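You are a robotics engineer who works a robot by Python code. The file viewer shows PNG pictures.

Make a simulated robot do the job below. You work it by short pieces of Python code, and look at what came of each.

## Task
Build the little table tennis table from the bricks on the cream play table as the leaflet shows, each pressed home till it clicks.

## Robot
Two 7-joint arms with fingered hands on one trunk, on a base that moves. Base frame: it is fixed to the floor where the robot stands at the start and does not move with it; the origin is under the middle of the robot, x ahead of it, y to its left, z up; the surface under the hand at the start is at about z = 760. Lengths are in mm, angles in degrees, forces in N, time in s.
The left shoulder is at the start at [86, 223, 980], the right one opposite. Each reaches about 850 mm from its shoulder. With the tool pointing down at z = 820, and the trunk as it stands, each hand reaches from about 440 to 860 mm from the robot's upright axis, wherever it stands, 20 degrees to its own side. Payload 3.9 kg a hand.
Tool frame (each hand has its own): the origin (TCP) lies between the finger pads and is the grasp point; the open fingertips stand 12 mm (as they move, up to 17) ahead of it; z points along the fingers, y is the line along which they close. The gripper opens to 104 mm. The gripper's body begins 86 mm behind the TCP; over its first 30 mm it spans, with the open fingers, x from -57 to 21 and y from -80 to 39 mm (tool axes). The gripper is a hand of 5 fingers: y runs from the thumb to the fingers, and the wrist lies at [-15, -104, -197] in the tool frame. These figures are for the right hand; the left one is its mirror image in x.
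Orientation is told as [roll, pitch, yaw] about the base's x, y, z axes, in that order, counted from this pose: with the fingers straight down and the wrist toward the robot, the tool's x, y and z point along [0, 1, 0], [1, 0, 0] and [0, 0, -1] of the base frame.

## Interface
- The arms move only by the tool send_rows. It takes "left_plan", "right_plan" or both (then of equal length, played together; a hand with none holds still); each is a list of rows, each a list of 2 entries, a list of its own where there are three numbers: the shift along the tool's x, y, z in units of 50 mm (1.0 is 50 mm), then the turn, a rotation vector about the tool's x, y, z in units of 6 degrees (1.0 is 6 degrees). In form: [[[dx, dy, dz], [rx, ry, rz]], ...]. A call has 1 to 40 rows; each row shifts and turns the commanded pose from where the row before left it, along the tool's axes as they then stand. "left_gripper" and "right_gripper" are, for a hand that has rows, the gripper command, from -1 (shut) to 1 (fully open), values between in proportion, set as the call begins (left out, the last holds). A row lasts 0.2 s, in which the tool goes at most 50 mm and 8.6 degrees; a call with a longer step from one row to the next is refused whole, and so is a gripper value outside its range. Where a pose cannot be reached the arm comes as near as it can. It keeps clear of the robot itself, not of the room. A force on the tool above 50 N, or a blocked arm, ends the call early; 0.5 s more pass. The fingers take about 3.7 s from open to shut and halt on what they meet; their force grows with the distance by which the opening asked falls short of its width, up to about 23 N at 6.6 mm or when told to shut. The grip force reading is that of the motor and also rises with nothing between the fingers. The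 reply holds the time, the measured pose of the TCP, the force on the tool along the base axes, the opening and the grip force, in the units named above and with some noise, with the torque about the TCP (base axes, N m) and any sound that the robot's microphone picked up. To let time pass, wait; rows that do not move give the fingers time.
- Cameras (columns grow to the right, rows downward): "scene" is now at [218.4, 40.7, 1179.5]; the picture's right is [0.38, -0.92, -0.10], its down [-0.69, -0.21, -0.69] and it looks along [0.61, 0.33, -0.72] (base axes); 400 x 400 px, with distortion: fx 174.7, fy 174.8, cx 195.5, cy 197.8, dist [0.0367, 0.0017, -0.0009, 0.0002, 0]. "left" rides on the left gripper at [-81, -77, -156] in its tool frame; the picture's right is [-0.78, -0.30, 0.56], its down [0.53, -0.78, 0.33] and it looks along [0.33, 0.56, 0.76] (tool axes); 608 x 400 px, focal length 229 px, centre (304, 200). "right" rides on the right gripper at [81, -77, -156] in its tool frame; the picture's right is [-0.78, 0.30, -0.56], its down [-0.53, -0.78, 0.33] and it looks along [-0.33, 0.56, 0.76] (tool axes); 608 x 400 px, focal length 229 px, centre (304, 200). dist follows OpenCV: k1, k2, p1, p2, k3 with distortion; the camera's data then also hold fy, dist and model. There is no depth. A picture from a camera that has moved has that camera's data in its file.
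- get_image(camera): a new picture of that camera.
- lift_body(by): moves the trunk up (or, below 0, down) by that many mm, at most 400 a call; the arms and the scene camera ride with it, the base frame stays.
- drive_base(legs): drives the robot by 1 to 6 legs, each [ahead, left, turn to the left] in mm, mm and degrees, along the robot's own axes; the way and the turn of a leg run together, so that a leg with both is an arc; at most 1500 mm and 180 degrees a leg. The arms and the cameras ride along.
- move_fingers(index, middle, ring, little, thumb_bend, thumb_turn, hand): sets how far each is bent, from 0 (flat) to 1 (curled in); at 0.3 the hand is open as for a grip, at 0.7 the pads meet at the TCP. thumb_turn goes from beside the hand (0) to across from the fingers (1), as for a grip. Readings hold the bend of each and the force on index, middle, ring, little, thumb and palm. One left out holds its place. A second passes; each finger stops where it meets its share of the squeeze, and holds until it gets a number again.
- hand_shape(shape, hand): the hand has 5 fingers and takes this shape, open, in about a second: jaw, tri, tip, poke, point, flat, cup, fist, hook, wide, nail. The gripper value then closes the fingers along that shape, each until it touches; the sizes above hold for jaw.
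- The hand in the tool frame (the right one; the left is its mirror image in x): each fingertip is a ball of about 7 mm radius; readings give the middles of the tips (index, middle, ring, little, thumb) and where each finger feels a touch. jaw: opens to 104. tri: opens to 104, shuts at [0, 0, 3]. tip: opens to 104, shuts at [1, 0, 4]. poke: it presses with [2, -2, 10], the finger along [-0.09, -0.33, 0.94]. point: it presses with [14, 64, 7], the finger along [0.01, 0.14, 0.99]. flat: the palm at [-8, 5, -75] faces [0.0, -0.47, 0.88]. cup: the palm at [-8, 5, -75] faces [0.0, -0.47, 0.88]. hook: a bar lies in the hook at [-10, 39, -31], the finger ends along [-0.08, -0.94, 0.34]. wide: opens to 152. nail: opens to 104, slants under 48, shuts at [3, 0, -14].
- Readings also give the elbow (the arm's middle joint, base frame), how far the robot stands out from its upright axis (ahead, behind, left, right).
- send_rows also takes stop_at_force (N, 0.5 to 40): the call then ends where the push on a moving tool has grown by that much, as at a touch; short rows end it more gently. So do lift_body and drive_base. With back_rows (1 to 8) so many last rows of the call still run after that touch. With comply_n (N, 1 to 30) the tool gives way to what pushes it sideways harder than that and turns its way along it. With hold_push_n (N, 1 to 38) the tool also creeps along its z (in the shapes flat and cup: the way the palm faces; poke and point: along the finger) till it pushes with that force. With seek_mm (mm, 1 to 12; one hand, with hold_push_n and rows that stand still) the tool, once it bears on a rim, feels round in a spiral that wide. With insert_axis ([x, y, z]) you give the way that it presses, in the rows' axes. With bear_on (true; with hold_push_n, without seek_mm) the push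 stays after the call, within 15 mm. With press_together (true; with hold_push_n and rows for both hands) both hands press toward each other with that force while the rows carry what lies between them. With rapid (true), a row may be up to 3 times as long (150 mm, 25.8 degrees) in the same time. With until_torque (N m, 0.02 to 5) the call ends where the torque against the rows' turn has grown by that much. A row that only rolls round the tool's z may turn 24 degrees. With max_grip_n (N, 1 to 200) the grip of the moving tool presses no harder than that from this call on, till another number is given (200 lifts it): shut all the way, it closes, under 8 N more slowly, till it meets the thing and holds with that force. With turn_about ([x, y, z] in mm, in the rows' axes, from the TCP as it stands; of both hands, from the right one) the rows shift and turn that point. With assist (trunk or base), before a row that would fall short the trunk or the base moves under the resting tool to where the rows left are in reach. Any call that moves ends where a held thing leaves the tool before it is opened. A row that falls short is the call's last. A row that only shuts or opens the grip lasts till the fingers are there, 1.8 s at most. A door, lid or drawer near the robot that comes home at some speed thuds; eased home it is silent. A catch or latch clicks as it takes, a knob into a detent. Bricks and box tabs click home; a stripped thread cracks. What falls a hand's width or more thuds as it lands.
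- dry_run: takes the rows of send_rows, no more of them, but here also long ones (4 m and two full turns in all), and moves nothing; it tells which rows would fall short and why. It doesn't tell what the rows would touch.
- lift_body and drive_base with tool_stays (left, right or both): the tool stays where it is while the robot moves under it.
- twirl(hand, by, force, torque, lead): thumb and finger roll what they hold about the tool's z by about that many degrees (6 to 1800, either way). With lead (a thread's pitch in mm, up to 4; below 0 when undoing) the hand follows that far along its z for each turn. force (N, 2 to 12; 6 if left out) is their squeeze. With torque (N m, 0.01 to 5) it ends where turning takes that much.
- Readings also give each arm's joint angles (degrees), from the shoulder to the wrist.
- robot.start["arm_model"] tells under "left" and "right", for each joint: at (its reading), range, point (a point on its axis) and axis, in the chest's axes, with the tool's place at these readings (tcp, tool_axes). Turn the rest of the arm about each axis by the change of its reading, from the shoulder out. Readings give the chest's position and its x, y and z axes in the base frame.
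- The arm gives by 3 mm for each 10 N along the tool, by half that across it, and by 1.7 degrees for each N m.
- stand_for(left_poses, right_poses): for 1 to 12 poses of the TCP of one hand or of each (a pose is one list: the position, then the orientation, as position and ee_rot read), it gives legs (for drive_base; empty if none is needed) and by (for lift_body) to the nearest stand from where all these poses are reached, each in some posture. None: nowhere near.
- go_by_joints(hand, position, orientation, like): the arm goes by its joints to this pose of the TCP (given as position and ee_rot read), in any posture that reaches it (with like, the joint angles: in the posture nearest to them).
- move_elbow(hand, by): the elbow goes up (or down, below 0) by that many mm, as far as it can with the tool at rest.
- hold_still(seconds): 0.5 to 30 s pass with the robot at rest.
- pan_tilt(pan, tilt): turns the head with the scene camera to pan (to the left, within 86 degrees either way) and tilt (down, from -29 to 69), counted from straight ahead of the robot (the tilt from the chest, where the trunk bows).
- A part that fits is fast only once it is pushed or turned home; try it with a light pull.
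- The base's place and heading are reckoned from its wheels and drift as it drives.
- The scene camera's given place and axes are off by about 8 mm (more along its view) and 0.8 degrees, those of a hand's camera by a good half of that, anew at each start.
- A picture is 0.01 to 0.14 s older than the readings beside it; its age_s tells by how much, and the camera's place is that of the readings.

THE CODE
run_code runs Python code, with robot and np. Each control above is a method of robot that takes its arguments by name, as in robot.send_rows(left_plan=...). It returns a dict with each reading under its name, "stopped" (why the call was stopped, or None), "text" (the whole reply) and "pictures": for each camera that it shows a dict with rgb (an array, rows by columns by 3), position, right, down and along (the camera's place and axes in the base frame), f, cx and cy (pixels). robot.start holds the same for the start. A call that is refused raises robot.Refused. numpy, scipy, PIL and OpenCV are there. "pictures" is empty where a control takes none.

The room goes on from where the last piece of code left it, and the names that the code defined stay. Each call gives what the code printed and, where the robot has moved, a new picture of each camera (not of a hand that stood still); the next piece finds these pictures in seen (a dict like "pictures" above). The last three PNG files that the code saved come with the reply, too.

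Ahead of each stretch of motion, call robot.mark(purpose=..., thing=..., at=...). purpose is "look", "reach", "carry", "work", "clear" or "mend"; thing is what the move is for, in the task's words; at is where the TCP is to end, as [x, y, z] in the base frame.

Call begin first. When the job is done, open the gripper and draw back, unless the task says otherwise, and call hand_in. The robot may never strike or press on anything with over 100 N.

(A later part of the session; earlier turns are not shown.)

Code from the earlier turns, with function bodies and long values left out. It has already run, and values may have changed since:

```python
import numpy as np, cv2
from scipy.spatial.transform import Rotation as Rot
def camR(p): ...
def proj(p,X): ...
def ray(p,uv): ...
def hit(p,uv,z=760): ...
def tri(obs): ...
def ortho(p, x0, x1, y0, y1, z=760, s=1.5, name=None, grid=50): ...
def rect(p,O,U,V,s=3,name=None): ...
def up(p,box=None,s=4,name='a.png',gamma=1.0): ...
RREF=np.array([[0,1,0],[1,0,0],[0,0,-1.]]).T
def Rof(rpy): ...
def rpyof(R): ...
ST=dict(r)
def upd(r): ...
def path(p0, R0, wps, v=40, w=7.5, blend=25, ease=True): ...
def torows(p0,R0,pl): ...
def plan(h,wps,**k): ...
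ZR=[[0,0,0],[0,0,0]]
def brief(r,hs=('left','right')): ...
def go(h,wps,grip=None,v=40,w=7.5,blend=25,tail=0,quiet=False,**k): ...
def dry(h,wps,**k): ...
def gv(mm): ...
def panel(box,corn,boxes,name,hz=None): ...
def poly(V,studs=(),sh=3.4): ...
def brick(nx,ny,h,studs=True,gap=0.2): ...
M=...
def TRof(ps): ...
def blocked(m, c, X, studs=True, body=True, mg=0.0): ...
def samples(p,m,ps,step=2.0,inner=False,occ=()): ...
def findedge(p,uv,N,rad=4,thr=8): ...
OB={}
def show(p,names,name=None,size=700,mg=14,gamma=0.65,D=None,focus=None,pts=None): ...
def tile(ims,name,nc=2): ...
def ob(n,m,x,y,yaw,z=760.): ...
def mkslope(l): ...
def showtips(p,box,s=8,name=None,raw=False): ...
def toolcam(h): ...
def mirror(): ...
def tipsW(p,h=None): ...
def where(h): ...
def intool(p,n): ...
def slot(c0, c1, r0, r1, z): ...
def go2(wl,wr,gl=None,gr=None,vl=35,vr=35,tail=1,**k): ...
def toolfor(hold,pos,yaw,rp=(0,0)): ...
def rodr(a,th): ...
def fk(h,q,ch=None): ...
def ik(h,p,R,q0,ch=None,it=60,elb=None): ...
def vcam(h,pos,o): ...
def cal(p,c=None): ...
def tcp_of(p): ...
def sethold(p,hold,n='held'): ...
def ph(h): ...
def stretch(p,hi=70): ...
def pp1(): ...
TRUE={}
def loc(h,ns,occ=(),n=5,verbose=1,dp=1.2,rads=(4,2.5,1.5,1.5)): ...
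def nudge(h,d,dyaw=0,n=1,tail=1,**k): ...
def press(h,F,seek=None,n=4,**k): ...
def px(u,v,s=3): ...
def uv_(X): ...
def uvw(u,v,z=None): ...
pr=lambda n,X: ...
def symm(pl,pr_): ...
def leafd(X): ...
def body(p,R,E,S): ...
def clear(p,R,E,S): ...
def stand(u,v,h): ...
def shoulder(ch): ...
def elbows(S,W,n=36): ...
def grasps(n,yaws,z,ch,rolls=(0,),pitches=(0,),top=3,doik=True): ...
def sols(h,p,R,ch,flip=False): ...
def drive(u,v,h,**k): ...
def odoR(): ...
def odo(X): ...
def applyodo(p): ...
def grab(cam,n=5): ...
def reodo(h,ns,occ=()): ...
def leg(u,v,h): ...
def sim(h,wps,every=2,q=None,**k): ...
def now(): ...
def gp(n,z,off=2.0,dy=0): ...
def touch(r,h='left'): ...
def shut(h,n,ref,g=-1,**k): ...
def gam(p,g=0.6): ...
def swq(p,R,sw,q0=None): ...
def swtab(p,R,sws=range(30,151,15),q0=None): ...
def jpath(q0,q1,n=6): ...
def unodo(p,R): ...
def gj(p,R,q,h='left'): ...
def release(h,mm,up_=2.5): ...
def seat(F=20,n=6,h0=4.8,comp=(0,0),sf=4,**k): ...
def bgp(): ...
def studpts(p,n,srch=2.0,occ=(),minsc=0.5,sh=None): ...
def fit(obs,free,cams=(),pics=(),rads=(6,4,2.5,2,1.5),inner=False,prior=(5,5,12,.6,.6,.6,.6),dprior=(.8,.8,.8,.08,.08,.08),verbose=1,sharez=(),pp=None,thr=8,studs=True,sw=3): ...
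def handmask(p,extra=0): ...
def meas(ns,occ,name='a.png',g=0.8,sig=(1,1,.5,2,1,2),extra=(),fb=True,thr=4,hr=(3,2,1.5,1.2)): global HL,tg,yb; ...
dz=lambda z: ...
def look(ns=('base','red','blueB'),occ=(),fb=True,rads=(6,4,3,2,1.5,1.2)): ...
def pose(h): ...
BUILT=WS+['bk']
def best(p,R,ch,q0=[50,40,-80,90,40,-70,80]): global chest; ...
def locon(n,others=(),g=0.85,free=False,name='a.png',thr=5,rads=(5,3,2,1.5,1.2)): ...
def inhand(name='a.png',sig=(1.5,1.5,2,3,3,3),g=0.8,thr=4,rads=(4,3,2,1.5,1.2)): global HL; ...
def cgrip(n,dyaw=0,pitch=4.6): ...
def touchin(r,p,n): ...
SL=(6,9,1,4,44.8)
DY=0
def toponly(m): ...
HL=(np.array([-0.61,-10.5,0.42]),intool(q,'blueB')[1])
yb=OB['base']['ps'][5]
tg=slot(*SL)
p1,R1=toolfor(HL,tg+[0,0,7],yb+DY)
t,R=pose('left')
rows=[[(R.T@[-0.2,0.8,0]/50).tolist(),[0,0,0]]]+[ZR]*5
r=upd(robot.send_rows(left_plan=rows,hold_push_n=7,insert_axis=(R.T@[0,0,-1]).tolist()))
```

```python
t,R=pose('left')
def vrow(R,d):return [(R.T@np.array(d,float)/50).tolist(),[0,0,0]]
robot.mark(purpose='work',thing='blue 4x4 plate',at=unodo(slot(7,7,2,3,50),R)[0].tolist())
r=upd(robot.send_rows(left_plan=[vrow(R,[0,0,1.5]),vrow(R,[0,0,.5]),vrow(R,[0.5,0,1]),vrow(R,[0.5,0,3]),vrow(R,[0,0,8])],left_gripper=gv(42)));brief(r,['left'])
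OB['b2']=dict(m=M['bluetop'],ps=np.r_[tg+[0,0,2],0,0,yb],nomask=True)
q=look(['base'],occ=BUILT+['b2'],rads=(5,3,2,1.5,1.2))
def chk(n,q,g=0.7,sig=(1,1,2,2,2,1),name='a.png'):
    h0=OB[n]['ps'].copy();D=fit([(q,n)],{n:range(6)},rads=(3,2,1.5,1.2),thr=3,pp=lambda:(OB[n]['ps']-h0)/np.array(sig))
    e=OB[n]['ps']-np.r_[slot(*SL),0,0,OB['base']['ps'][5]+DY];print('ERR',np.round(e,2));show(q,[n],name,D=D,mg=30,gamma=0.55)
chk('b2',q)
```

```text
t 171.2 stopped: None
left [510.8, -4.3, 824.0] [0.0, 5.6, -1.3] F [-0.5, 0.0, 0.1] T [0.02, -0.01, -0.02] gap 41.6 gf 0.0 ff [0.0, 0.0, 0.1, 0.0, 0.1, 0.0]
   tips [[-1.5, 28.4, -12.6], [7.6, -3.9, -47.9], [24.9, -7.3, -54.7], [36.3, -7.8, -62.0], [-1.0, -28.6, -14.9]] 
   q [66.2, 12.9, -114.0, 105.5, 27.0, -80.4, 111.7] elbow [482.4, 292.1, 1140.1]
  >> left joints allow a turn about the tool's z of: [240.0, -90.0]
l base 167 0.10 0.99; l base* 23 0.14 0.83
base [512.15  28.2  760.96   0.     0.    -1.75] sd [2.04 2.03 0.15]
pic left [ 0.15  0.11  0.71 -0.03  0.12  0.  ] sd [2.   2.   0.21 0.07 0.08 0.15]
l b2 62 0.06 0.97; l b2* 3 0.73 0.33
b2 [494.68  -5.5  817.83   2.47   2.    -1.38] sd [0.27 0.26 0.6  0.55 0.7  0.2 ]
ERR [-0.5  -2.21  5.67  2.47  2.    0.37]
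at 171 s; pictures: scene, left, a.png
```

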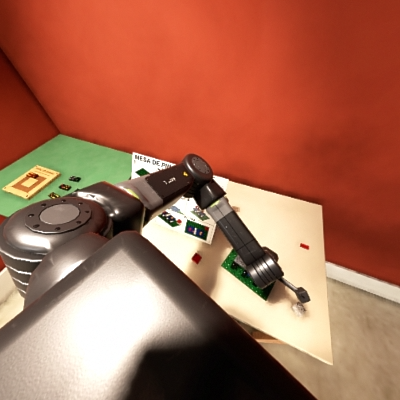

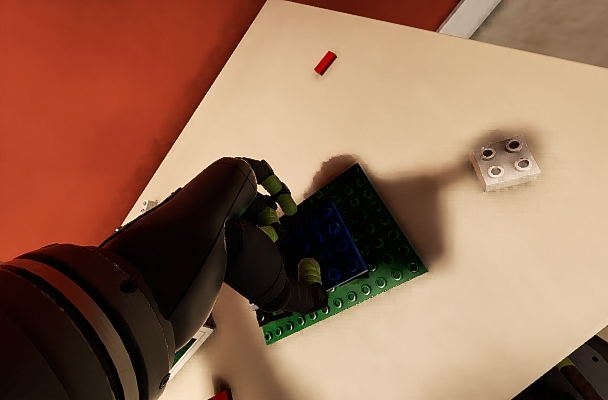

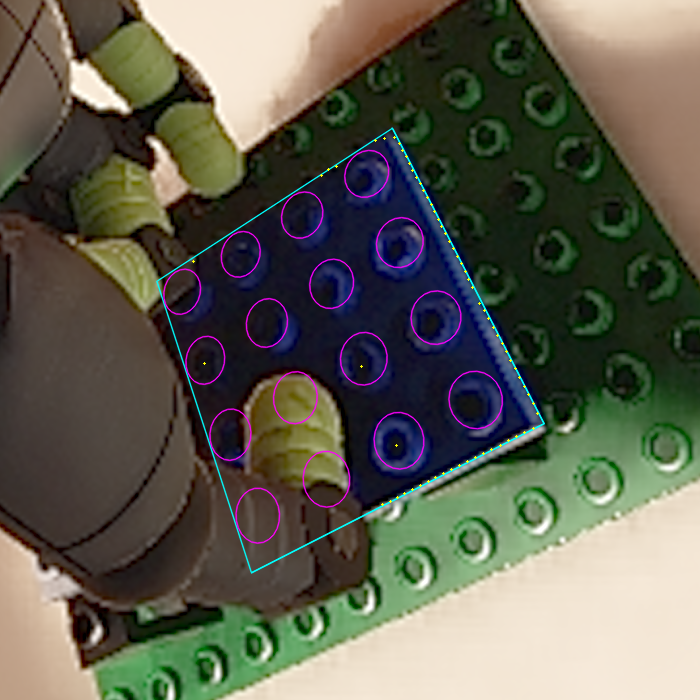

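```python
OB['b2'].update(m=M['blue'],ps=np.r_[slot(*SL)+[0,0,2],0,0,OB['base']['ps'][5]],inner=True)
im0=show(q,['b2'],mg=20,gamma=0.5)
def chk(n,q,sig=(1,1,2,2,2,1),name='a.png',rads=(1.5,1.2,1)):
    h0=OB[n]['ps'].copy();D=fit([(q,n)],{n:range(6)},rads=rads,thr=3,pp=lambda:(OB[n]['ps']-h0)/np.array(sig))
    e=OB[n]['ps']-np.r_[slot(*SL),0,0,OB['base']['ps'][5]+DY];print('ERR',np.round(e,2));return show(q,[n],name,D=D,mg=20,gamma=0.5)
tile([im0,chk('b2',q,name=None)],'a.png')
```

```text
l b2 109 0.12 0.90; l b2* 10 0.23 0.90
b2 [495.09  -3.27 813.23  -1.34   1.94  -1.46] sd [0.13 0.14 0.37 0.45 0.42 0.13]
ERR [-0.09  0.02  1.08 -1.34  1.94  0.29]
at 171 s; pictures: a.png
```

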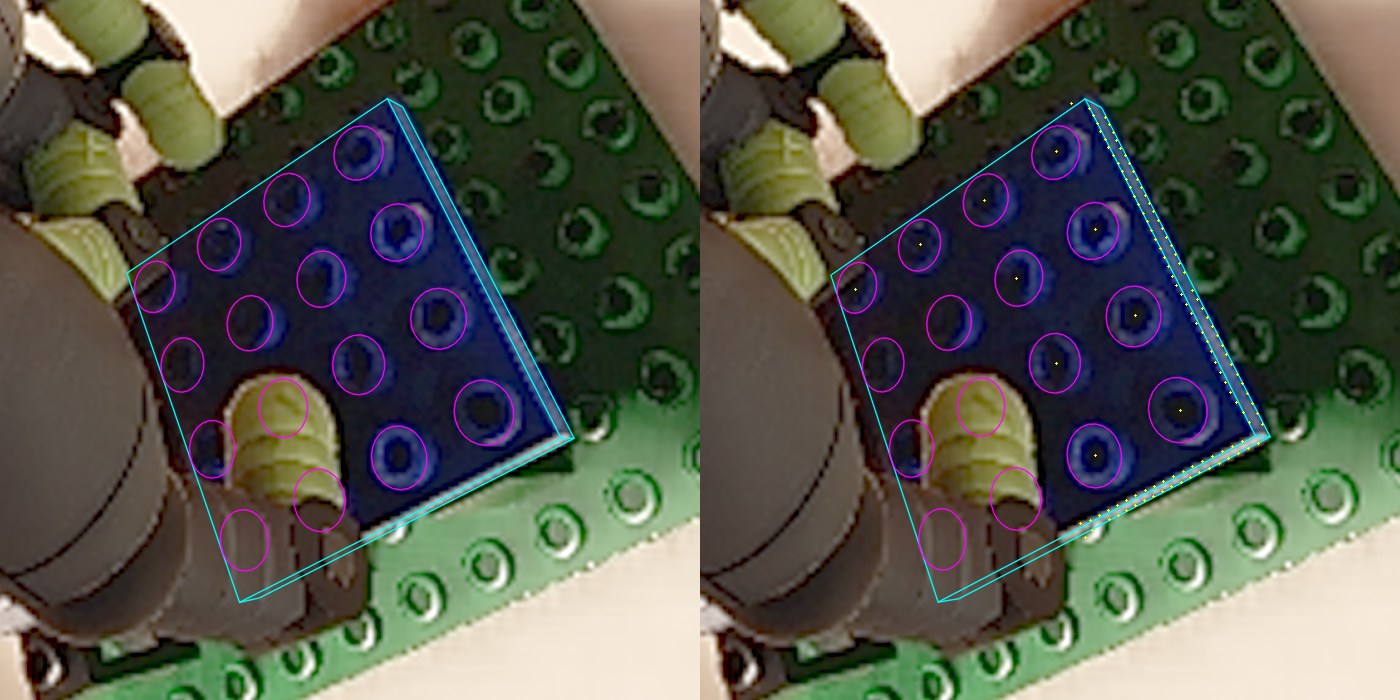

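```python
yb=OB['base']['ps'][5]
Rp=Rof((0,0,yb));cp=slot(7,7,2,3,44.8+6.4+4.5+2);pp_=cp-Rp@[-1.8,0,-5.5];t,R=pose('left');print(t,pp_)
r=go('left',[(pp_+[0,0,5],Rp)],grip=gv(13),v=4,tail=1,quiet=True,max_grip_n=200);print(r['left_finger_gap'],r['left_fingertips'],r['left_ft_force'])
q=look(['base'],occ=BUILT+['b2'],rads=(5,3,2,1.5,1.2));cp=slot(7,7,2,3,44.8+6.4+4.5+2);print(tipsW(q)[[0,4]]-cp)
```

```text
[507.58767595  -2.42301102 824.30242805] [495.47833492   6.50388735 819.55866907]
12.8 [[-2.8, 13.7, -12.9], [8.2, -4.8, -47.1], [24.9, -7.3, -54.7], [36.3, -7.8, -62.0], [-2.7, -13.5, -14.9]] [-0.5, -0.7, -0.6]
l base 152 0.10 0.87; l base* 26 0.11 0.94
base [511.25  27.58 760.96   0.     0.    -1.77] sd [2.04 2.03 0.15]
pic left [ 0.13  0.12  1.38 -0.12 -0.    0.  ] sd [2.   2.   0.22 0.07 0.07 0.15]
[[ 13.59231473  -1.60224506  12.43409871]
 [-13.58838789  -0.69419365  14.49197321]]
at 173 s; pictures: scene, left
```

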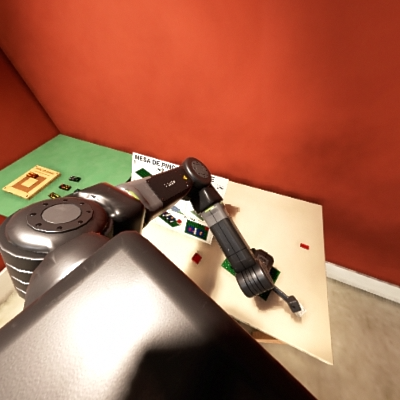

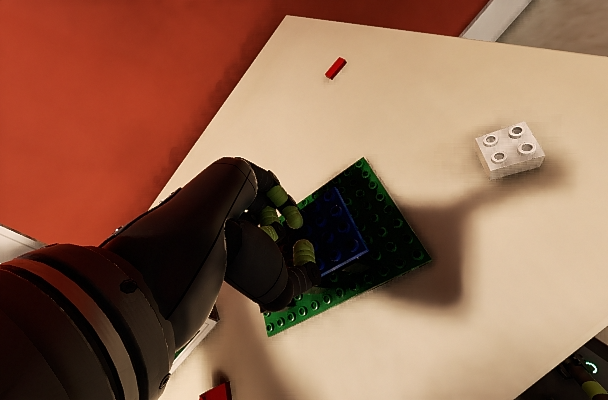

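```python
t,R=pose('left')
r=go('left',[(t+[0,1,-4],None)],v=2,blend=0,stop_at_force=4,quiet=True);print(r['stopped'],r['left_position'],r['left_ft_force'])
r=press('left',26,n=7)
```

```text
None [498.6, 6.0, 820.6] [-0.2, -0.7, 0.4]
t 176.1 stopped: None
left [501.5, 6.0, 809.5] [-0.2, -0.9, -1.2] F [0.6, 1.6, 19.4] T [-0.04, -0.06, 0.03] gap 11.6 gf 3.3 ff [12.6, 0.0, 0.0, 0.1, 8.2, 0.0]
   tips [[-3.9, 9.7, -18.2], [8.8, -4.1, -52.5], [25.3, -6.9, -61.4], [36.3, -7.7, -67.1], [-1.8, -9.1, -19.0]] 
   q [63.5, 12.7, -118.1, 107.1, 16.9, -84.2, 117.5] elbow [475.7, 290.6, 1129.0]
  >> left_mean force: [-0.87, 2.31, 16.43]
  >> left_touch: [[-4.2, 10.0, -10.9], -, -, -, [-1.1, -10.1, -11.3]]
  >> right_mean force: [-0.08, 0.02, -0.02]
  >> left joints allow a turn about the tool's z of: [360.0, -90.0]
  >> heard: click
at 176 s; pictures: scene, left
```

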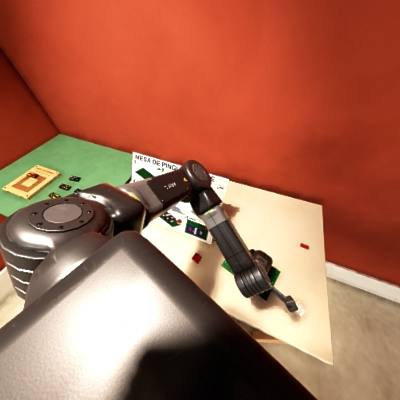

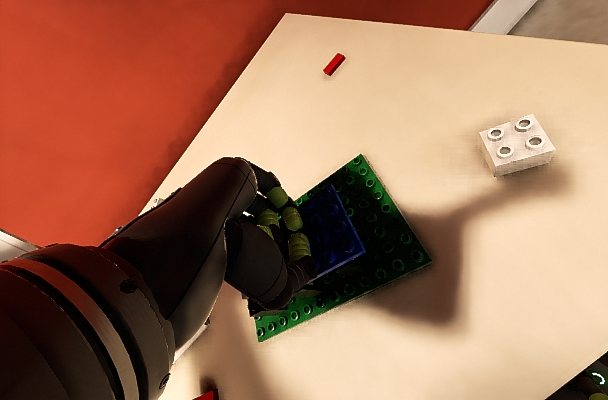

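```python
OB['b2'].update(m=M['blue'],ps=np.r_[slot(*SL),0,0,OB['base']['ps'][5]],slot=SL);BUILT.append('b2')
t,R=pose('left')
def cgrip(n,dyaw=0,pitch=5.5):
    ps=OB[n]['ps'];o=(0,pitch,ps[5]+dyaw);Rb=Rot.from_euler('z',o[2],degrees=True).as_matrix();th=np.array(ST['left_fingertips'][4]) if abs(ST['left_finger_gap']-45)<3 else np.array([-1.0,-30.1,-14.8])
    return ps[:3]+Rb@[-17.8,0,16.3]-Rof(o)@th,o
pg_,og=cgrip('blueA',90);print(pg_,og,uv_(pg_))
W=[(t+[0,0,45],None),(uvw(440,100,880),(0,3,35)),(pg_+[15,-35,45],og),(pg_+[0,0,20],og)]
sim('left',W); dry('left',W)
```

```text
[310.15698664 507.15145985 759.64184818] (0, 5.5, np.float64(71.76309956938192)) [437.2296042  402.77814341 759.64184818]
0 [ 482. -131.  827.] [  65.   13. -117.  110.   18.  -86.  117.] err 0 0 el [ 539.  151. 1135.] wr [ 384.  -83. 1022.] clear [123. 363.]
2 [474. -91. 860.] [  66.   19. -115.  120.   21.  -94.  122.] err 0 0 el [ 546.  179. 1146.] wr [ 374.  -54. 1057.] clear [125. 356.]
4 [461. -14. 868.] [  64.   28. -116.  130.   20. -103.  131.] err 0 0 el [ 539.  234. 1140.] wr [ 360.    1. 1067.] clear [ 90. 363.]
6 [447.  62. 876.] [  61.   39. -117.  139.   18. -108.  140.] err 0 0 el [ 523.  296. 1142.] wr [ 350.   56. 1078.] clear [ 81. 379.]
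8 [440. 138. 869.] [  58.   52. -121.  142.   13. -105.  146.] err 0 0 el [ 493.  366. 1159.] wr [ 349.  114. 1072.] clear [ 85. 409.]
10 [441. 213. 848.] [  57.   66. -125.  140.    8.  -94.  150.] err 0 0 el [ 449.  428. 1191.] wr [ 358.  175. 1052.] clear [ 78. 453.]
12 [441. 289. 826.] [  56.   78. -127.  135.    7.  -82.  153.] err 0 0 el [ 404.  468. 1224.] wr [ 369.  237. 1032.] clear [ 71. 460.]
14 [441. 363. 804.] [  55.   86. -127.  126.    9.  -69.  156.] err 0 0 el [ 371.  488. 1249.] wr [ 381.  301. 1010.] clear [ 66. 446.]
16 [437. 403. 780.] [  52.   87. -129.  119.    5.  -61.  159.] err 0 0 el [ 366.  490. 1250.] wr [377. 341. 986.] clear [ 58. 450.]
every row is in reach
left fingertips at the last pose, as now bent (base frame): [[313.0, 515.0, 793.0], [298.0, 509.0, 830.0], [282.0, 512.0, 838.0], [272.0, 514.0, 844.0], [306.0, 498.0, 796.0]]
at 176 s; pictures: scene
```

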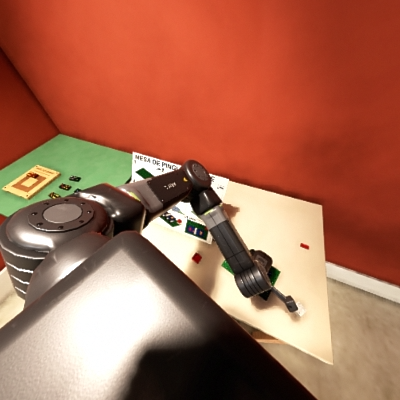

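```python
robot.mark(purpose='reach',thing='second blue 4x4 plate',at=unodo(pg_,Rof(og))[0].tolist())
r=go('left',W,grip=gv(45))
q=locon('blueA',free=False,rads=(8,5,3,2,1.5,1.2))
```

```text
t 180.8 stopped: None
left [306.7, 506.2, 777.2] [0.7, 5.5, 72.5] F [-0.1, -0.5, -0.1] T [0.0, -0.02, -0.01] gap 44.3 gf 0.0 ff [0.0, 0.1, 0.0, 0.0, 0.0, 0.1]
   tips [[-0.5, 29.1, -14.3], [9.7, -3.9, -46.8], [24.8, -7.5, -54.6], [36.9, -8.0, -62.4], [-0.1, -30.5, -15.3]] 
   q [43.2, 86.8, -119.9, 118.8, 5.3, -62.2, 158.2] elbow [216.5, 572.8, 1247.3]
  >> left joints allow a turn about the tool's z of: [70.0, -40.0]
l blueA 79 0.11 0.76; l blueA* 12 0.10 1.00
pic left [-1.36  0.29 -0.88 -0.03  0.01  0.07] sd [0.33 0.31 0.32 0.09 0.09 0.09]
tips in part frame [[-2.9, 40.1, 27.0], [-3.0, -19.1, 33.7]]
at 181 s; pictures: scene, left, a.png
```

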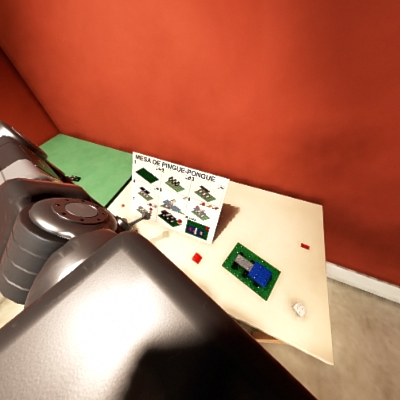

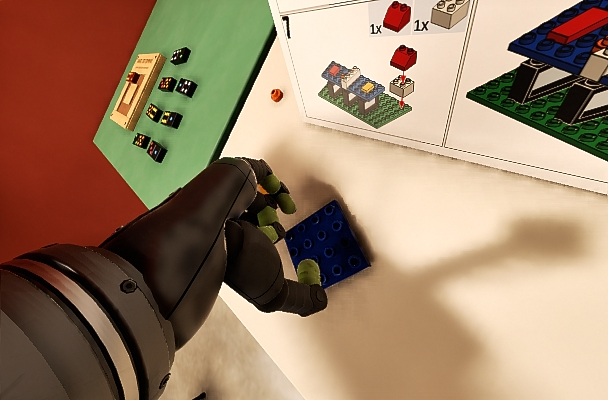

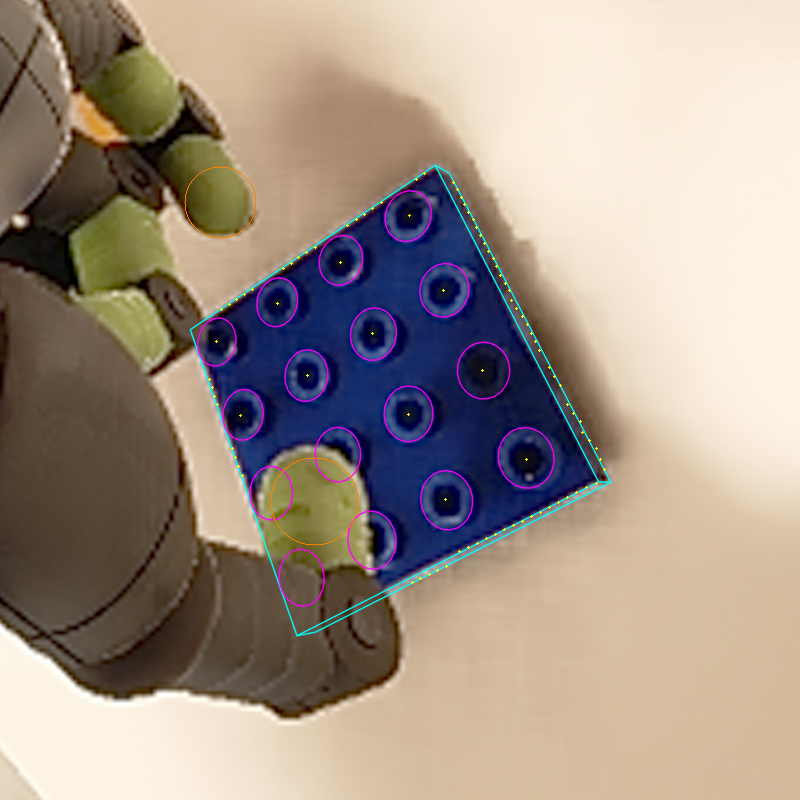

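```python
OB['blueA']['ps'][5]+=90
pg_,og=cgrip('blueA',0,pitch=6)
r=go('left',[(pg_+[0,0,5.5],og)],v=7,tail=1,quiet=True)
q=locon('blueA',free=False)
```

```text
l blueA 66 0.14 0.92; l blueA* 9 0.35 0.61
pic left [-0.35 -1.87  2.15 -0.04  0.02  0.14] sd [0.36 0.31 0.3  0.09 0.1  0.12]
tips in part frame [[40.4, -0.1, 15.7], [-18.8, 0.3, 22.7]]
at 182 s; pictures: scene, left, a.png
```

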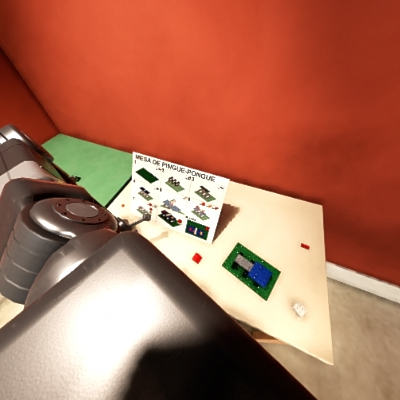

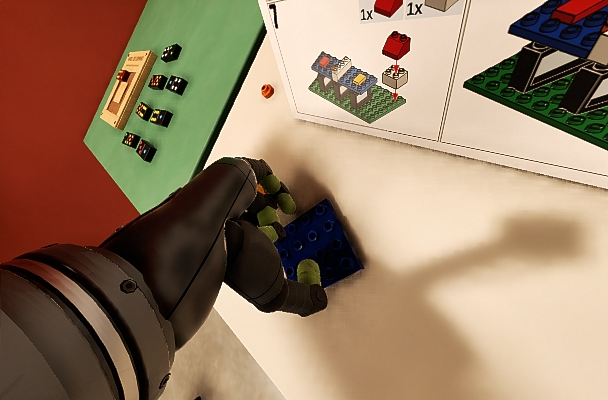

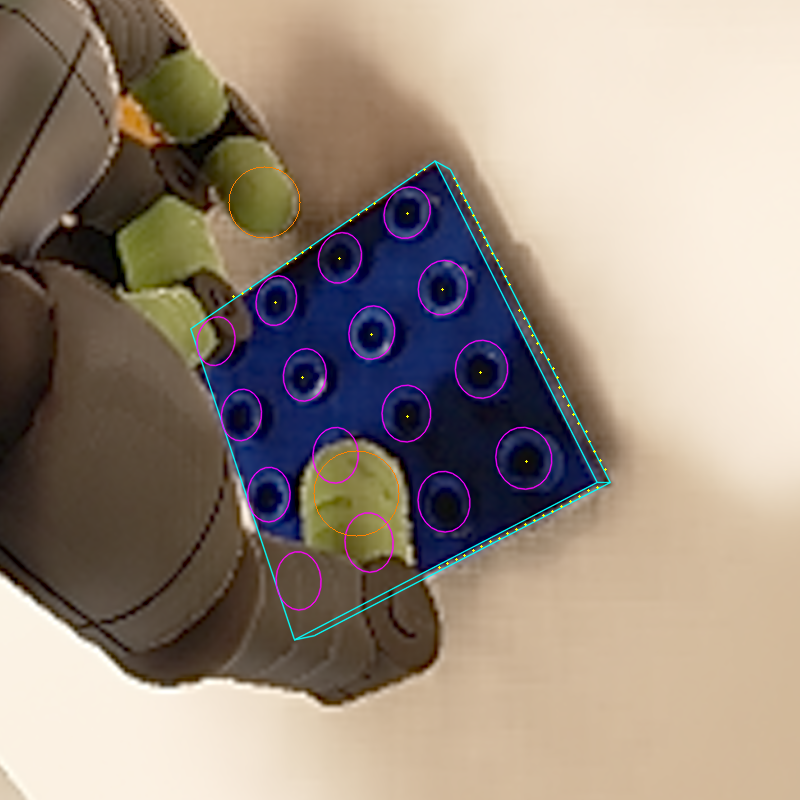

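```python
pg_,og=cgrip('blueA',0,pitch=6)
r=go('left',[(pg_+[0,0,3],og),(pg_-[0,0,1],None)],v=2.5,blend=0,stop_at_force=4,quiet=True);print(r['stopped'],r['left_ft_force'],touch(r))
if r['left_ft_force'][2]<2.5: r=press('left',4,n=2)
q=locon('blueA',free=False);print(touchin(r,q,'blueA'))
tb,Rb=TRof(OB['blueA']['ps']);tt=(tipsW(q)[[0,4]]-tb)@Rb
if tt[1,2]<17.5 and tt[0,2]<11.3:
    r=upd(robot.send_rows(left_plan=[ZR],left_gripper=-1,hold_push_n=3,max_grip_n=12));brief(r,['left'])
    q=locon('blueA',free=True,name='a.png');print(touchin(r,q,'blueA'))
```

```text
stopped in row 5 (left hand): the force on the tool changed by as much as was asked; the commanded pose now lies on the row's line, as far along as the tool got [0.1, 0.1, 0.4] None
t 184.0 stopped: None
left [310.3, 506.2, 758.0] [-0.3, 5.9, 71.9] F [0.2, 0.8, 3.9] T [-0.14, 0.02, -0.02] gap 45.0 gf 0.0 ff [0.1, 0.0, 0.0, 0.0, 4.0, 0.0]
   tips [[-0.5, 29.1, -14.3], [9.7, -3.9, -46.8], [24.8, -7.5, -54.6], [36.9, -8.0, -62.4], [-1.1, -31.2, -15.0]] 
   q [41.6, 83.9, -119.9, 115.0, 3.8, -59.8, 160.9] elbow [224.9, 570.4, 1233.7]
  >> left_mean force: [0.01, -0.13, 1.06]
  >> left_touch: [-, -, -, -, [-6.7, -33.2, -8.1]]
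  >> right_mean force: [0.19, 0.19, 0.12]
  >> left joints allow a turn about the tool's z of: [70.0, -50.0]
l blueA 66 0.13 0.88; l blueA* 9 0.27 0.72
pic left [-0.45 -0.13  0.37 -0.05  0.    0.35] sd [0.35 0.31 0.29 0.1  0.1  0.12]
tips in part frame [[41.7, -1.0, 10.2], [-18.2, -1.6, 17.2]]
[None, None, None, None, [-20.9, -7.2, 10.6]]
t 185.4 stopped: None
left [310.1, 505.7, 757.9] [-0.3, 6.0, 71.9] F [0.2, -1.1, 2.4] T [-0.07, 0.02, 0.02] gap 37.0 gf 12.0 ff [10.1, 0.0, 0.0, 0.1, 12.9, 0.0]
   tips [[-1.3, 25.2, -13.8], [9.0, -3.5, -53.9], [25.5, -6.8, -60.9], [35.7, -7.0, -66.7], [-1.8, -28.2, -13.7]] 
   q [41.6, 83.9, -119.9, 115.0, 3.7, -59.7, 160.9] elbow [224.9, 570.4, 1233.7]
  >> left_touch: [[1.2, 20.2, -8.2], -, -, -, [-3.1, -23.0, -6.4]]
  >> left joints allow a turn about the tool's z of: [70.0, -50.0]
l blueA 63 0.10 0.95; l blueA* 8 0.42 0.56
blueA [309.89 498.07 760.96   0.     0.    72.91] sd [2.54 2.53 0.28]
pic left [ 0.09  0.08  0.62 -0.02  0.01  0.  ] sd [2.5  2.5  0.31 0.1  0.1  0.25]
tips in part frame [[36.1, -1.8, 10.3], [-17.0, -0.9, 15.9]]
[[30.6, 0.9, 5.3], None, None, None, [-12.6, -2.3, 8.1]]
at 185 s; pictures: scene, left, a.png
```

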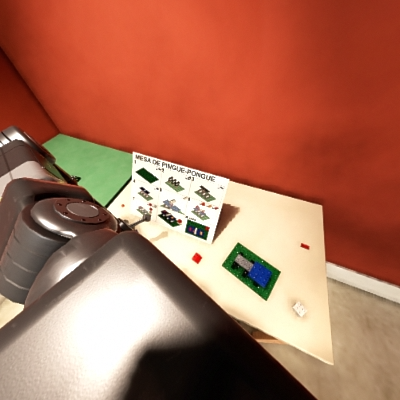

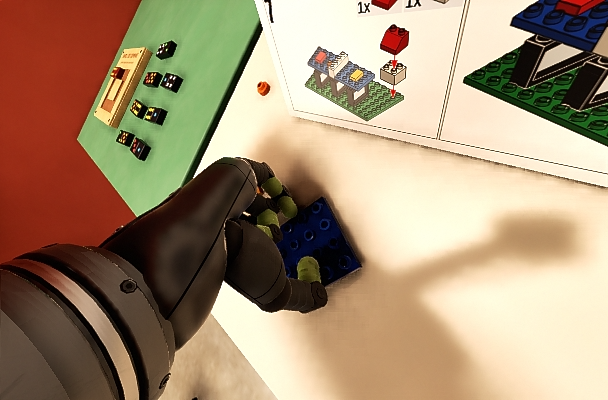

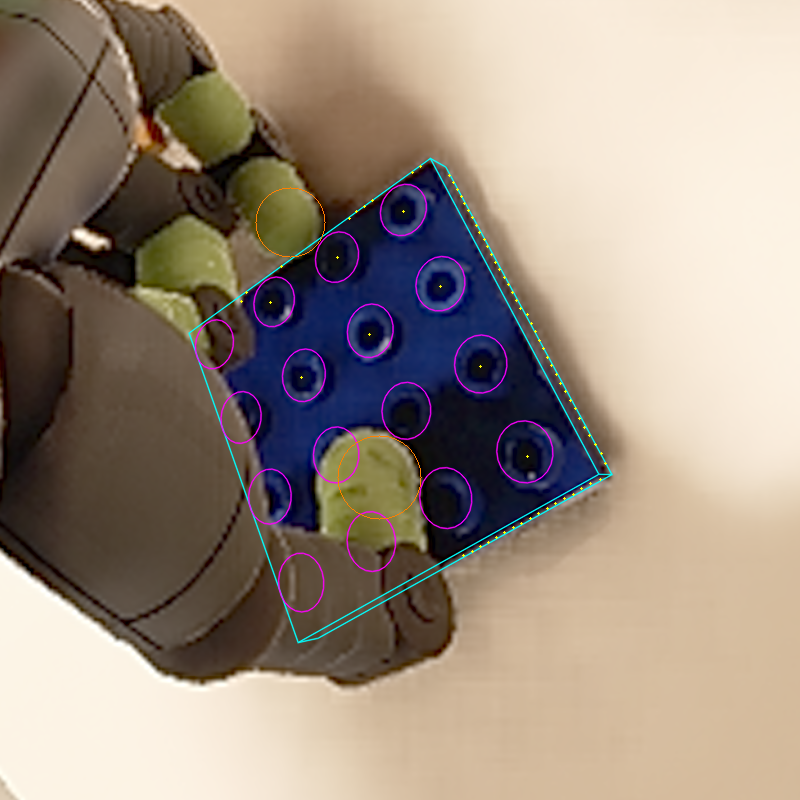

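```python
OB['held'].update(m=M['bluetop'],ps=OB['blueA']['ps'].copy());HL=intool(q,'held');ph(HL)
SL=(1,4,1,4,44.8);DY=0;tg=slot(*SL);yb=OB['base']['ps'][5]
p1,R1=toolfor(HL,tg,yb)
t,R=pose('left')
robot.mark(purpose='carry',thing='second blue 4x4 plate',at=unodo(p1,R1)[0].tolist())
r=go('left',[(t+[0,0,18],None)],v=6,blend=0);print(touch(r))
p=inhand(sig=(2,2,3,5,5,3),g=0.7)
p1,R1=toolfor(HL,tg+[0,0,20],yb);t,R=pose('left')
W=[(t+[5,-10,40],None),(uvw(440,130,860),(0,6,30)),(p1+[-5,15,20],R1),(p1,R1)]
sim('left',W,v=25,every=3);dry('left',W,v=25)
```

```text
in tool [-0.43 -9.66  0.31] obj rpy at tool ref [ 0.06 -6.08  1.5 ]
t 186.7 stopped: None
left [310.7, 506.0, 775.5] [-0.2, 6.0, 71.9] F [-0.2, 0.0, -1.0] T [-0.01, 0.03, 0.0] gap 36.6 gf 12.1 ff [9.9, 0.0, 0.0, 0.0, 11.6, 0.0]
   tips [[-1.3, 25.2, -13.8], [8.6, -2.9, -57.9], [24.4, -5.0, -64.3], [37.0, -4.8, -69.7], [-1.8, -28.2, -13.7]] 
   q [42.3, 87.0, -118.9, 118.2, 4.5, -60.6, 158.4] elbow [216.2, 570.7, 1247.4]
  >> left_touch: [[1.3, 19.3, -8.8], -, -, -, [-0.6, -22.9, -7.2]]
  >> left joints allow a turn about the tool's z of: [70.0, -50.0]
[[1.3, 19.3, -8.8], None, None, None, [-0.6, -22.9, -7.2]]
l held 67 0.09 1.00; l held* 9 0.13 0.94
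held [309.57 496.51 777.62   1.04  -0.2   72.83] sd [0.12 0.19 0.35 0.44 0.4  0.14]
in tool [ -0.75 -10.76  -1.01] obj rpy at tool ref [ 1.06 -6.22  1.35]
0 [440. 399. 785.] [  43.   88. -118.  120.    6.  -61.  157.] err 0 0 el [ 362.  495. 1252.] wr [380. 339. 992.] clear [ 58. 448.]
3 [441. 355. 822.] [  45.   90. -116.  130.    6.  -69.  150.] err 0 0 el [ 357.  497. 1259.] wr [ 375.  301. 1029.] clear [ 71. 457.]
6 [441. 282. 834.] [  46.   81. -116.  136.    4.  -79.  144.] err 0 0 el [ 387.  481. 1227.] wr [ 366.  242. 1041.] clear [ 71. 456.]
9 [440. 210. 846.] [  48.   71. -115.  140.    4.  -89.  138.] err 0 0 el [ 425.  449. 1189.] wr [ 359.  186. 1053.] clear [ 72. 450.]
12 [441. 137. 858.] [  50.   58. -113.  141.    7.  -96.  131.] err 0 0 el [ 465.  399. 1153.] wr [ 357.  130. 1065.] clear [ 74. 437.]
15 [463.  68. 857.] [  55.   48. -111.  136.   13.  -93.  121.] err 0 0 el [ 498.  349. 1142.] wr [ 380.   81. 1064.] clear [ 52. 404.]
18 [489.  -1. 853.] [  60.   39. -109.  127.   18.  -86.  111.] err 0 0 el [ 523.  301. 1142.] wr [ 411.   32. 1060.] clear [ 52. 379.]
21 [509. -60. 838.] [  62.   31. -108.  117.   21.  -78.  103.] err 0 0 el [ 536.  256. 1139.] wr [ 437.  -14. 1045.] clear [ 80. 366.]
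22 [509. -66. 830.] [  61.   30. -109.  115.   21.  -77.  103.] err 0 0 el [ 535.  249. 1135.] wr [ 437.  -21. 1037.] clear [ 83. 365.]
every row is in reach
left fingertips at the last pose, as now bent (base frame): [[536.0, 75.0, 840.0], [513.0, 88.0, 886.0], [513.0, 104.0, 893.0], [514.0, 116.0, 898.0], [483.0, 78.0, 846.0]]
at 187 s; pictures: scene, left, a.png
```

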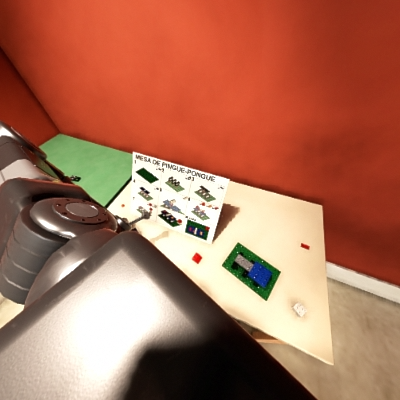

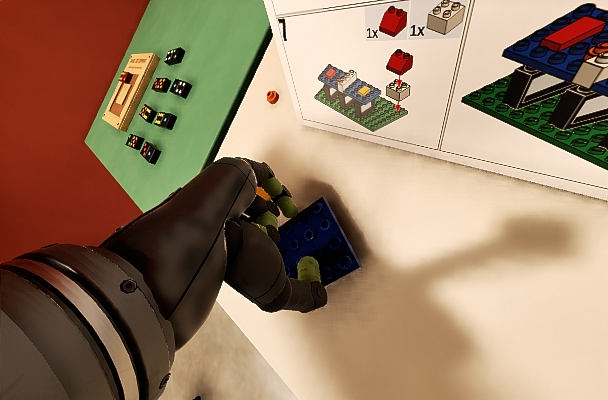

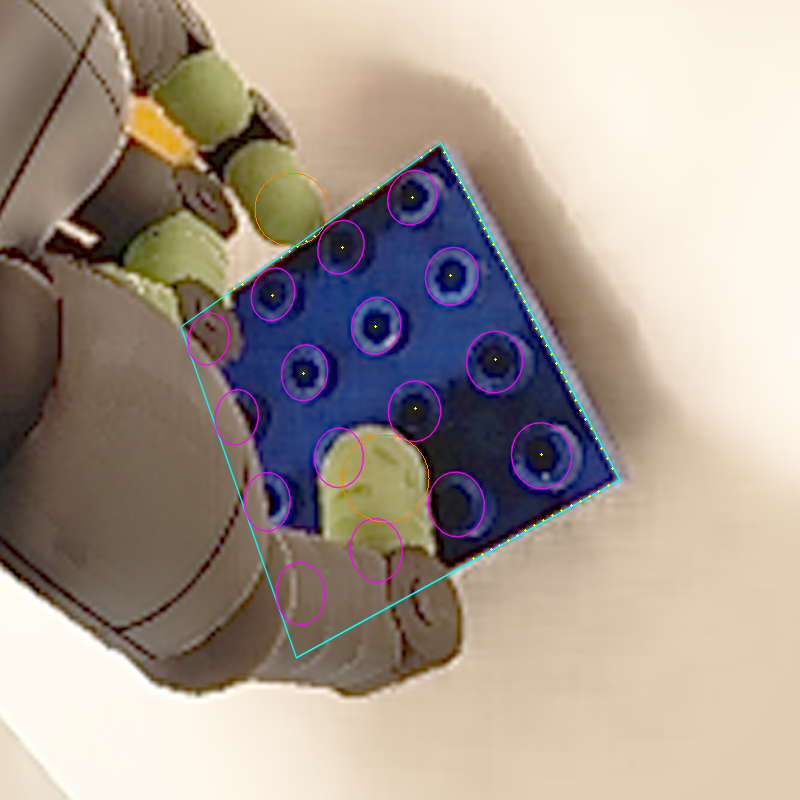

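```python
r=go('left',W,v=25,w=6);print(touch(r))
q=look(['base','b2'],occ=BUILT,rads=(6,4,3)) if False else None
p=meas(['base','b2'],BUILT,g=0.7,sig=(1.5,1.5,2,3,3,2))
```

```text
t 192.5 stopped: None
left [510.0, 75.7, 829.2] [-1.1, 6.1, -2.6] F [0.3, 0.2, -0.7] T [-0.01, 0.01, -0.02] gap 36.1 gf 11.5 ff [9.3, 0.1, 0.0, 0.0, 12.5, 0.0]
   tips [[-1.3, 25.2, -13.8], [8.6, -2.9, -57.9], [24.4, -5.0, -64.3], [37.0, -4.8, -69.7], [-1.8, -28.2, -13.7]] 
   q [61.7, 30.3, -109.0, 115.7, 20.2, -77.4, 103.4] elbow [446.1, 387.9, 1134.3]
  >> left_touch: [[0.6, 20.4, -7.5], -, -, -, [-0.5, -23.3, -6.8]]
  >> left joints allow a turn about the tool's z of: [80.0, -90.0]
[[0.6, 20.4, -7.5], None, None, None, [-0.5, -23.3, -6.8]]
l base 187 0.07 0.98; l base* 21 0.14 0.98; l b2 156 0.29 0.81; l b2* 16 0.13 0.91
base [512.27  27.11 760.96   0.     0.    -1.73] sd [2.   2.01 0.15]
pic left [ 0.49  0.3   0.29 -0.18  0.06  0.  ] sd [2.   2.   0.09 0.03 0.03 0.15]
l held 66 0.11 0.77; l held* 8 0.29 0.75
held [497.34  77.45 828.22   1.65  -0.08  -1.67] sd [0.19 0.18 0.42 0.63 0.51 0.16]
in tool [  0.19 -10.11   0.56] obj rpy at tool ref [ 2.75 -6.3   1.11]
ERR [-0.38  1.88 16.06  1.65 -0.08  0.06]
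at 193 s; pictures: scene, left, a.png
```

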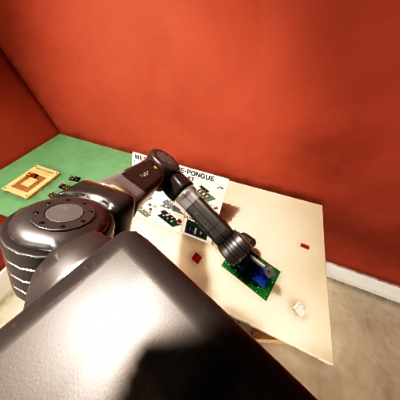

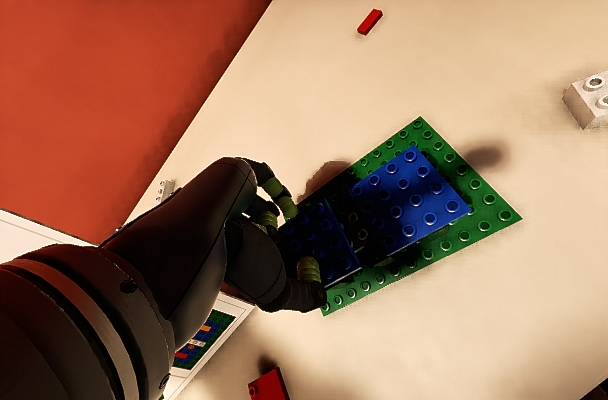

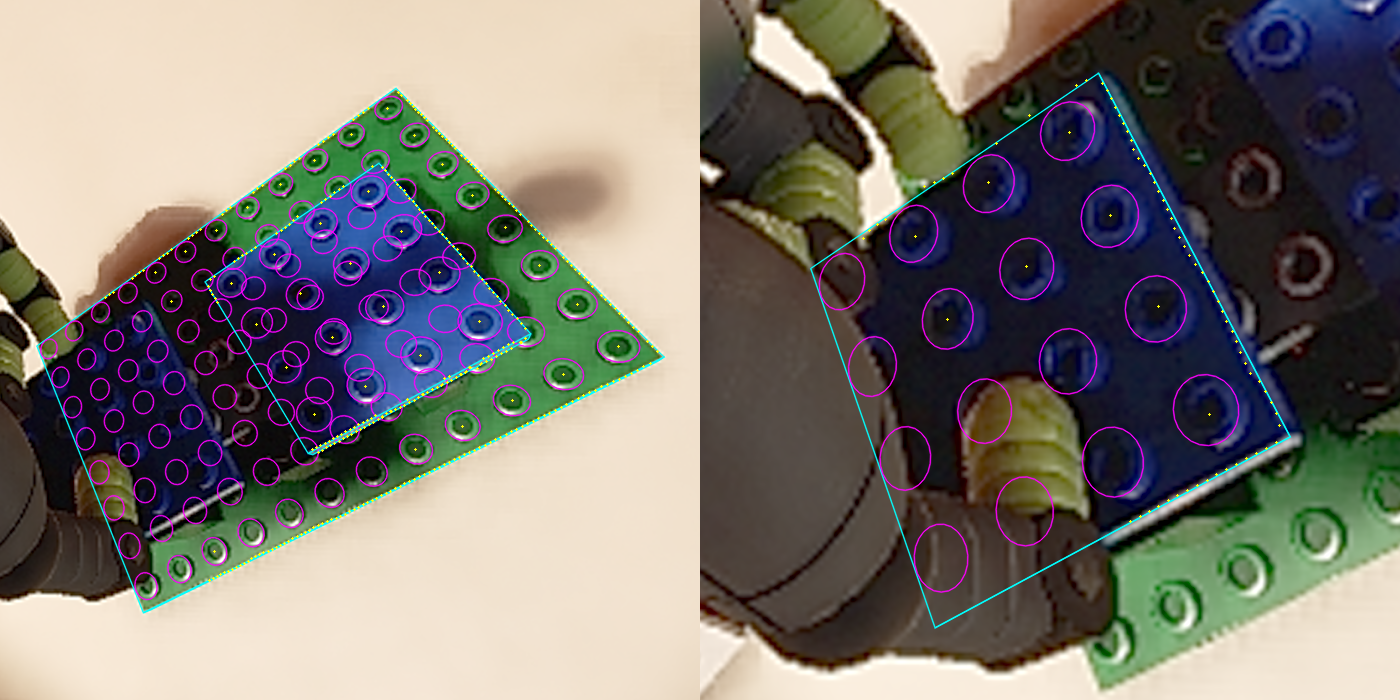

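```python
HL0=(np.array([-0.6,-10.5,-0.8]),RREF.T@Rot.from_euler('xyz',[1,-6.2,1.3],degrees=True).as_matrix())
p=grab('left',24);p['mask2']=handmask(p);p['d']=TRUE['left']['d'].copy();ims=[]
def blueness(p):
    q=dict(p);x=np.clip(p['rgb'],0,255);b=np.clip(x[...,2]-x[...,1]+4,0,255);q['rgb']=np.repeat((255*(b/60)**0.7)[...,None],3,2).astype(np.float32);return q
for m,inner,qq in [('blue',False,gam(p,0.5)),('blue',True,gam(p,0.5)),('blue',False,blueness(p)),('bluetop',False,gam(p,0.6))]:
    OB['held'].update(m=M[m],inner=inner);sethold(p,HL0);h0=OB['held']['ps'].copy()
    D=fit([(qq,'held')],{'held':range(6)},rads=(2,1.5,1.2),thr=4,pp=lambda:(OB['held']['ps']-h0)/np.array((1,1,1,2,2,2)));ph(intool(p,'held'))
    ims.append(show(qq,['held'],D=D,size=600,gamma=0.8))
tile(ims,'a.png')
```

```text
l held 66 0.11 0.89; l held* 8 0.22 0.75
held [496.53  76.67 829.81   1.29   0.09  -1.81] sd [0.12 0.11 0.31 0.51 0.47 0.17]
in tool [ -0.67 -11.03  -0.92] obj rpy at tool ref [ 2.4  -6.13  0.97]
l held 118 0.20 0.81; l held* 7 0.28 0.71
held [496.15  76.33 830.09  -1.04   2.74  -1.18] sd [0.16 0.14 0.37 0.45 0.42 0.13]
in tool [ -1.03 -11.42  -1.15] obj rpy at tool ref [ 0.   -3.5   1.66]
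l held 67 0.20 0.79; l held* 4 0.29 0.75
held [497.64  77.15 827.3    0.62   0.76  -1.33] sd [0.17 0.15 0.44 0.5  0.5  0.18]
in tool [-0.08 -9.68  1.45] obj rpy at tool ref [ 1.68 -5.47  1.47]
l held 66 0.11 0.76; l held* 8 0.37 0.75
held [497.27  77.31 828.41   1.39   0.11  -1.67] sd [0.18 0.18 0.39 0.64 0.51 0.16]
in tool [  0.04 -10.19   0.39] obj rpy at tool ref [ 2.48 -6.11  1.12]
at 193 s; pictures: a.png
```

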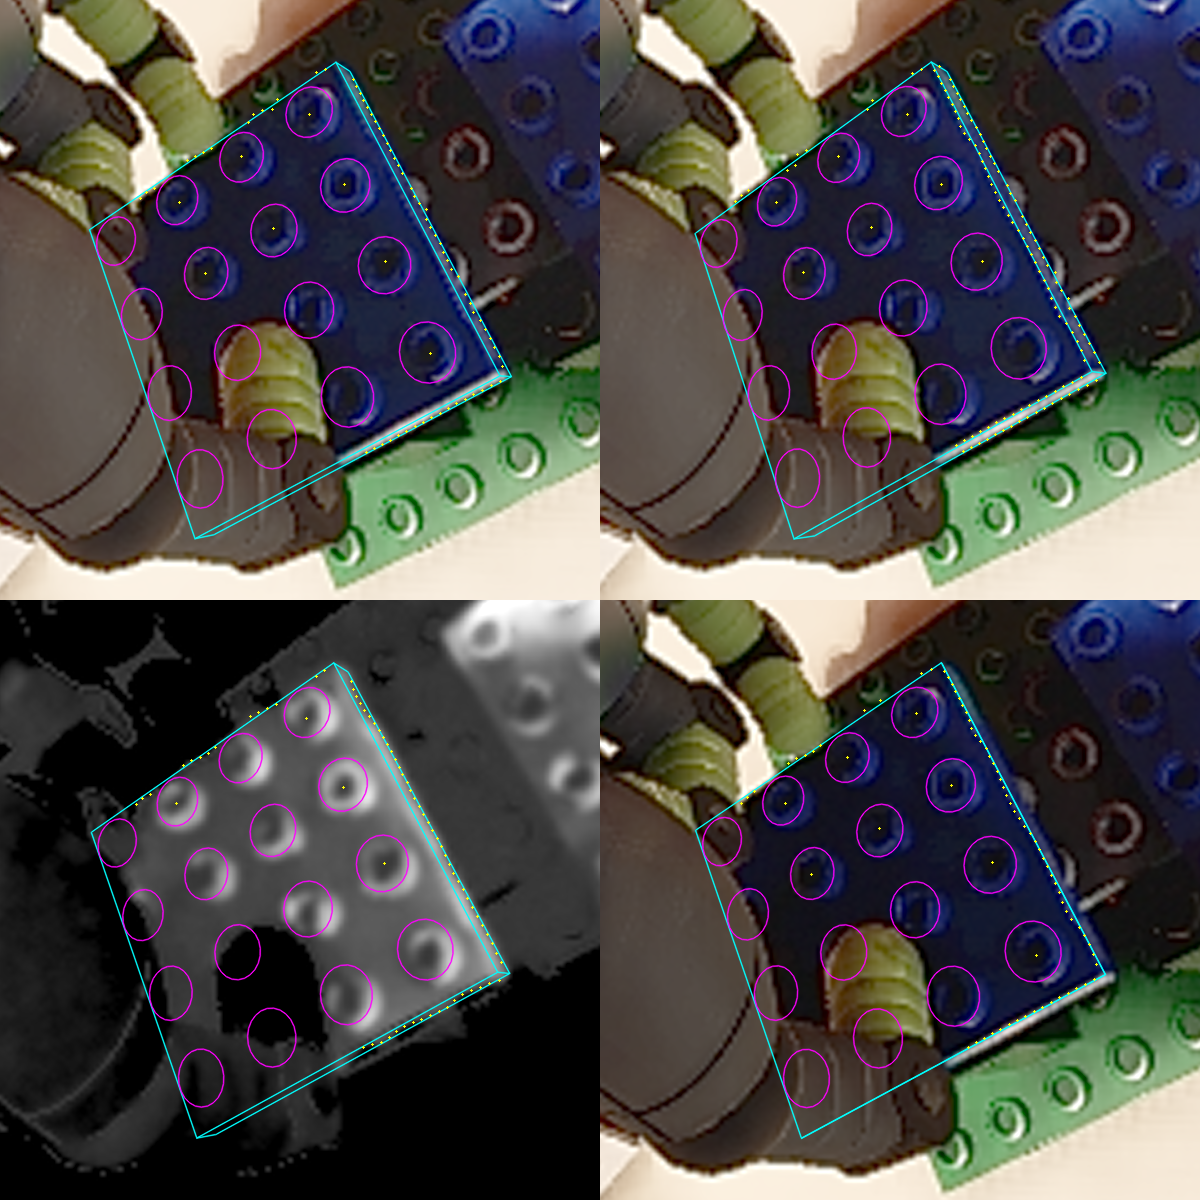

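```python
HL=(np.array([-0.5,-10.7,-0.5]),RREF.T@Rot.from_euler('xyz',[1.5,-5.9,1.2],degrees=True).as_matrix());OB['held'].update(m=M['blue'],inner=False)
p1,R1=toolfor(HL,tg+[0,0,7],yb+DY)
r=go('left',[(p1,R1)],v=6,tail=1,quiet=True);print(r['left_ft_force'],r['left_finger forces'])
p=meas(['base','b2'],BUILT,g=0.55,sig=(1,1,.15,.5,.5,1),hr=(2,1.5,1.2))
```

```text
[0.3, 0.1, 0.0] [9.6, 0.0, 0.0, 0.0, 14.7, 0.1]
l base 179 0.09 0.99; l base* 23 0.12 1.00; l b2 160 0.30 0.89; l b2* 16 0.15 0.88
base [513.27  27.79 760.96   0.     0.    -1.68] sd [2.   2.01 0.15]
pic left [ 0.62  0.35  0.96 -0.08  0.14  0.  ] sd [2.   2.   0.09 0.03 0.03 0.15]
l held 67 0.12 0.94; l held* 6 0.10 1.00
held [497.19  77.33 820.32   0.22   1.02  -3.9 ] sd [0.07 0.08 0.13 0.31 0.26 0.12]
in tool [ -0.38 -10.77  -0.5 ] obj rpy at tool ref [ 1.79 -4.99 -0.61]
ERR [-1.49  1.09  8.17  0.22  1.02 -2.22]
at 194 s; pictures: scene, left, a.png
```

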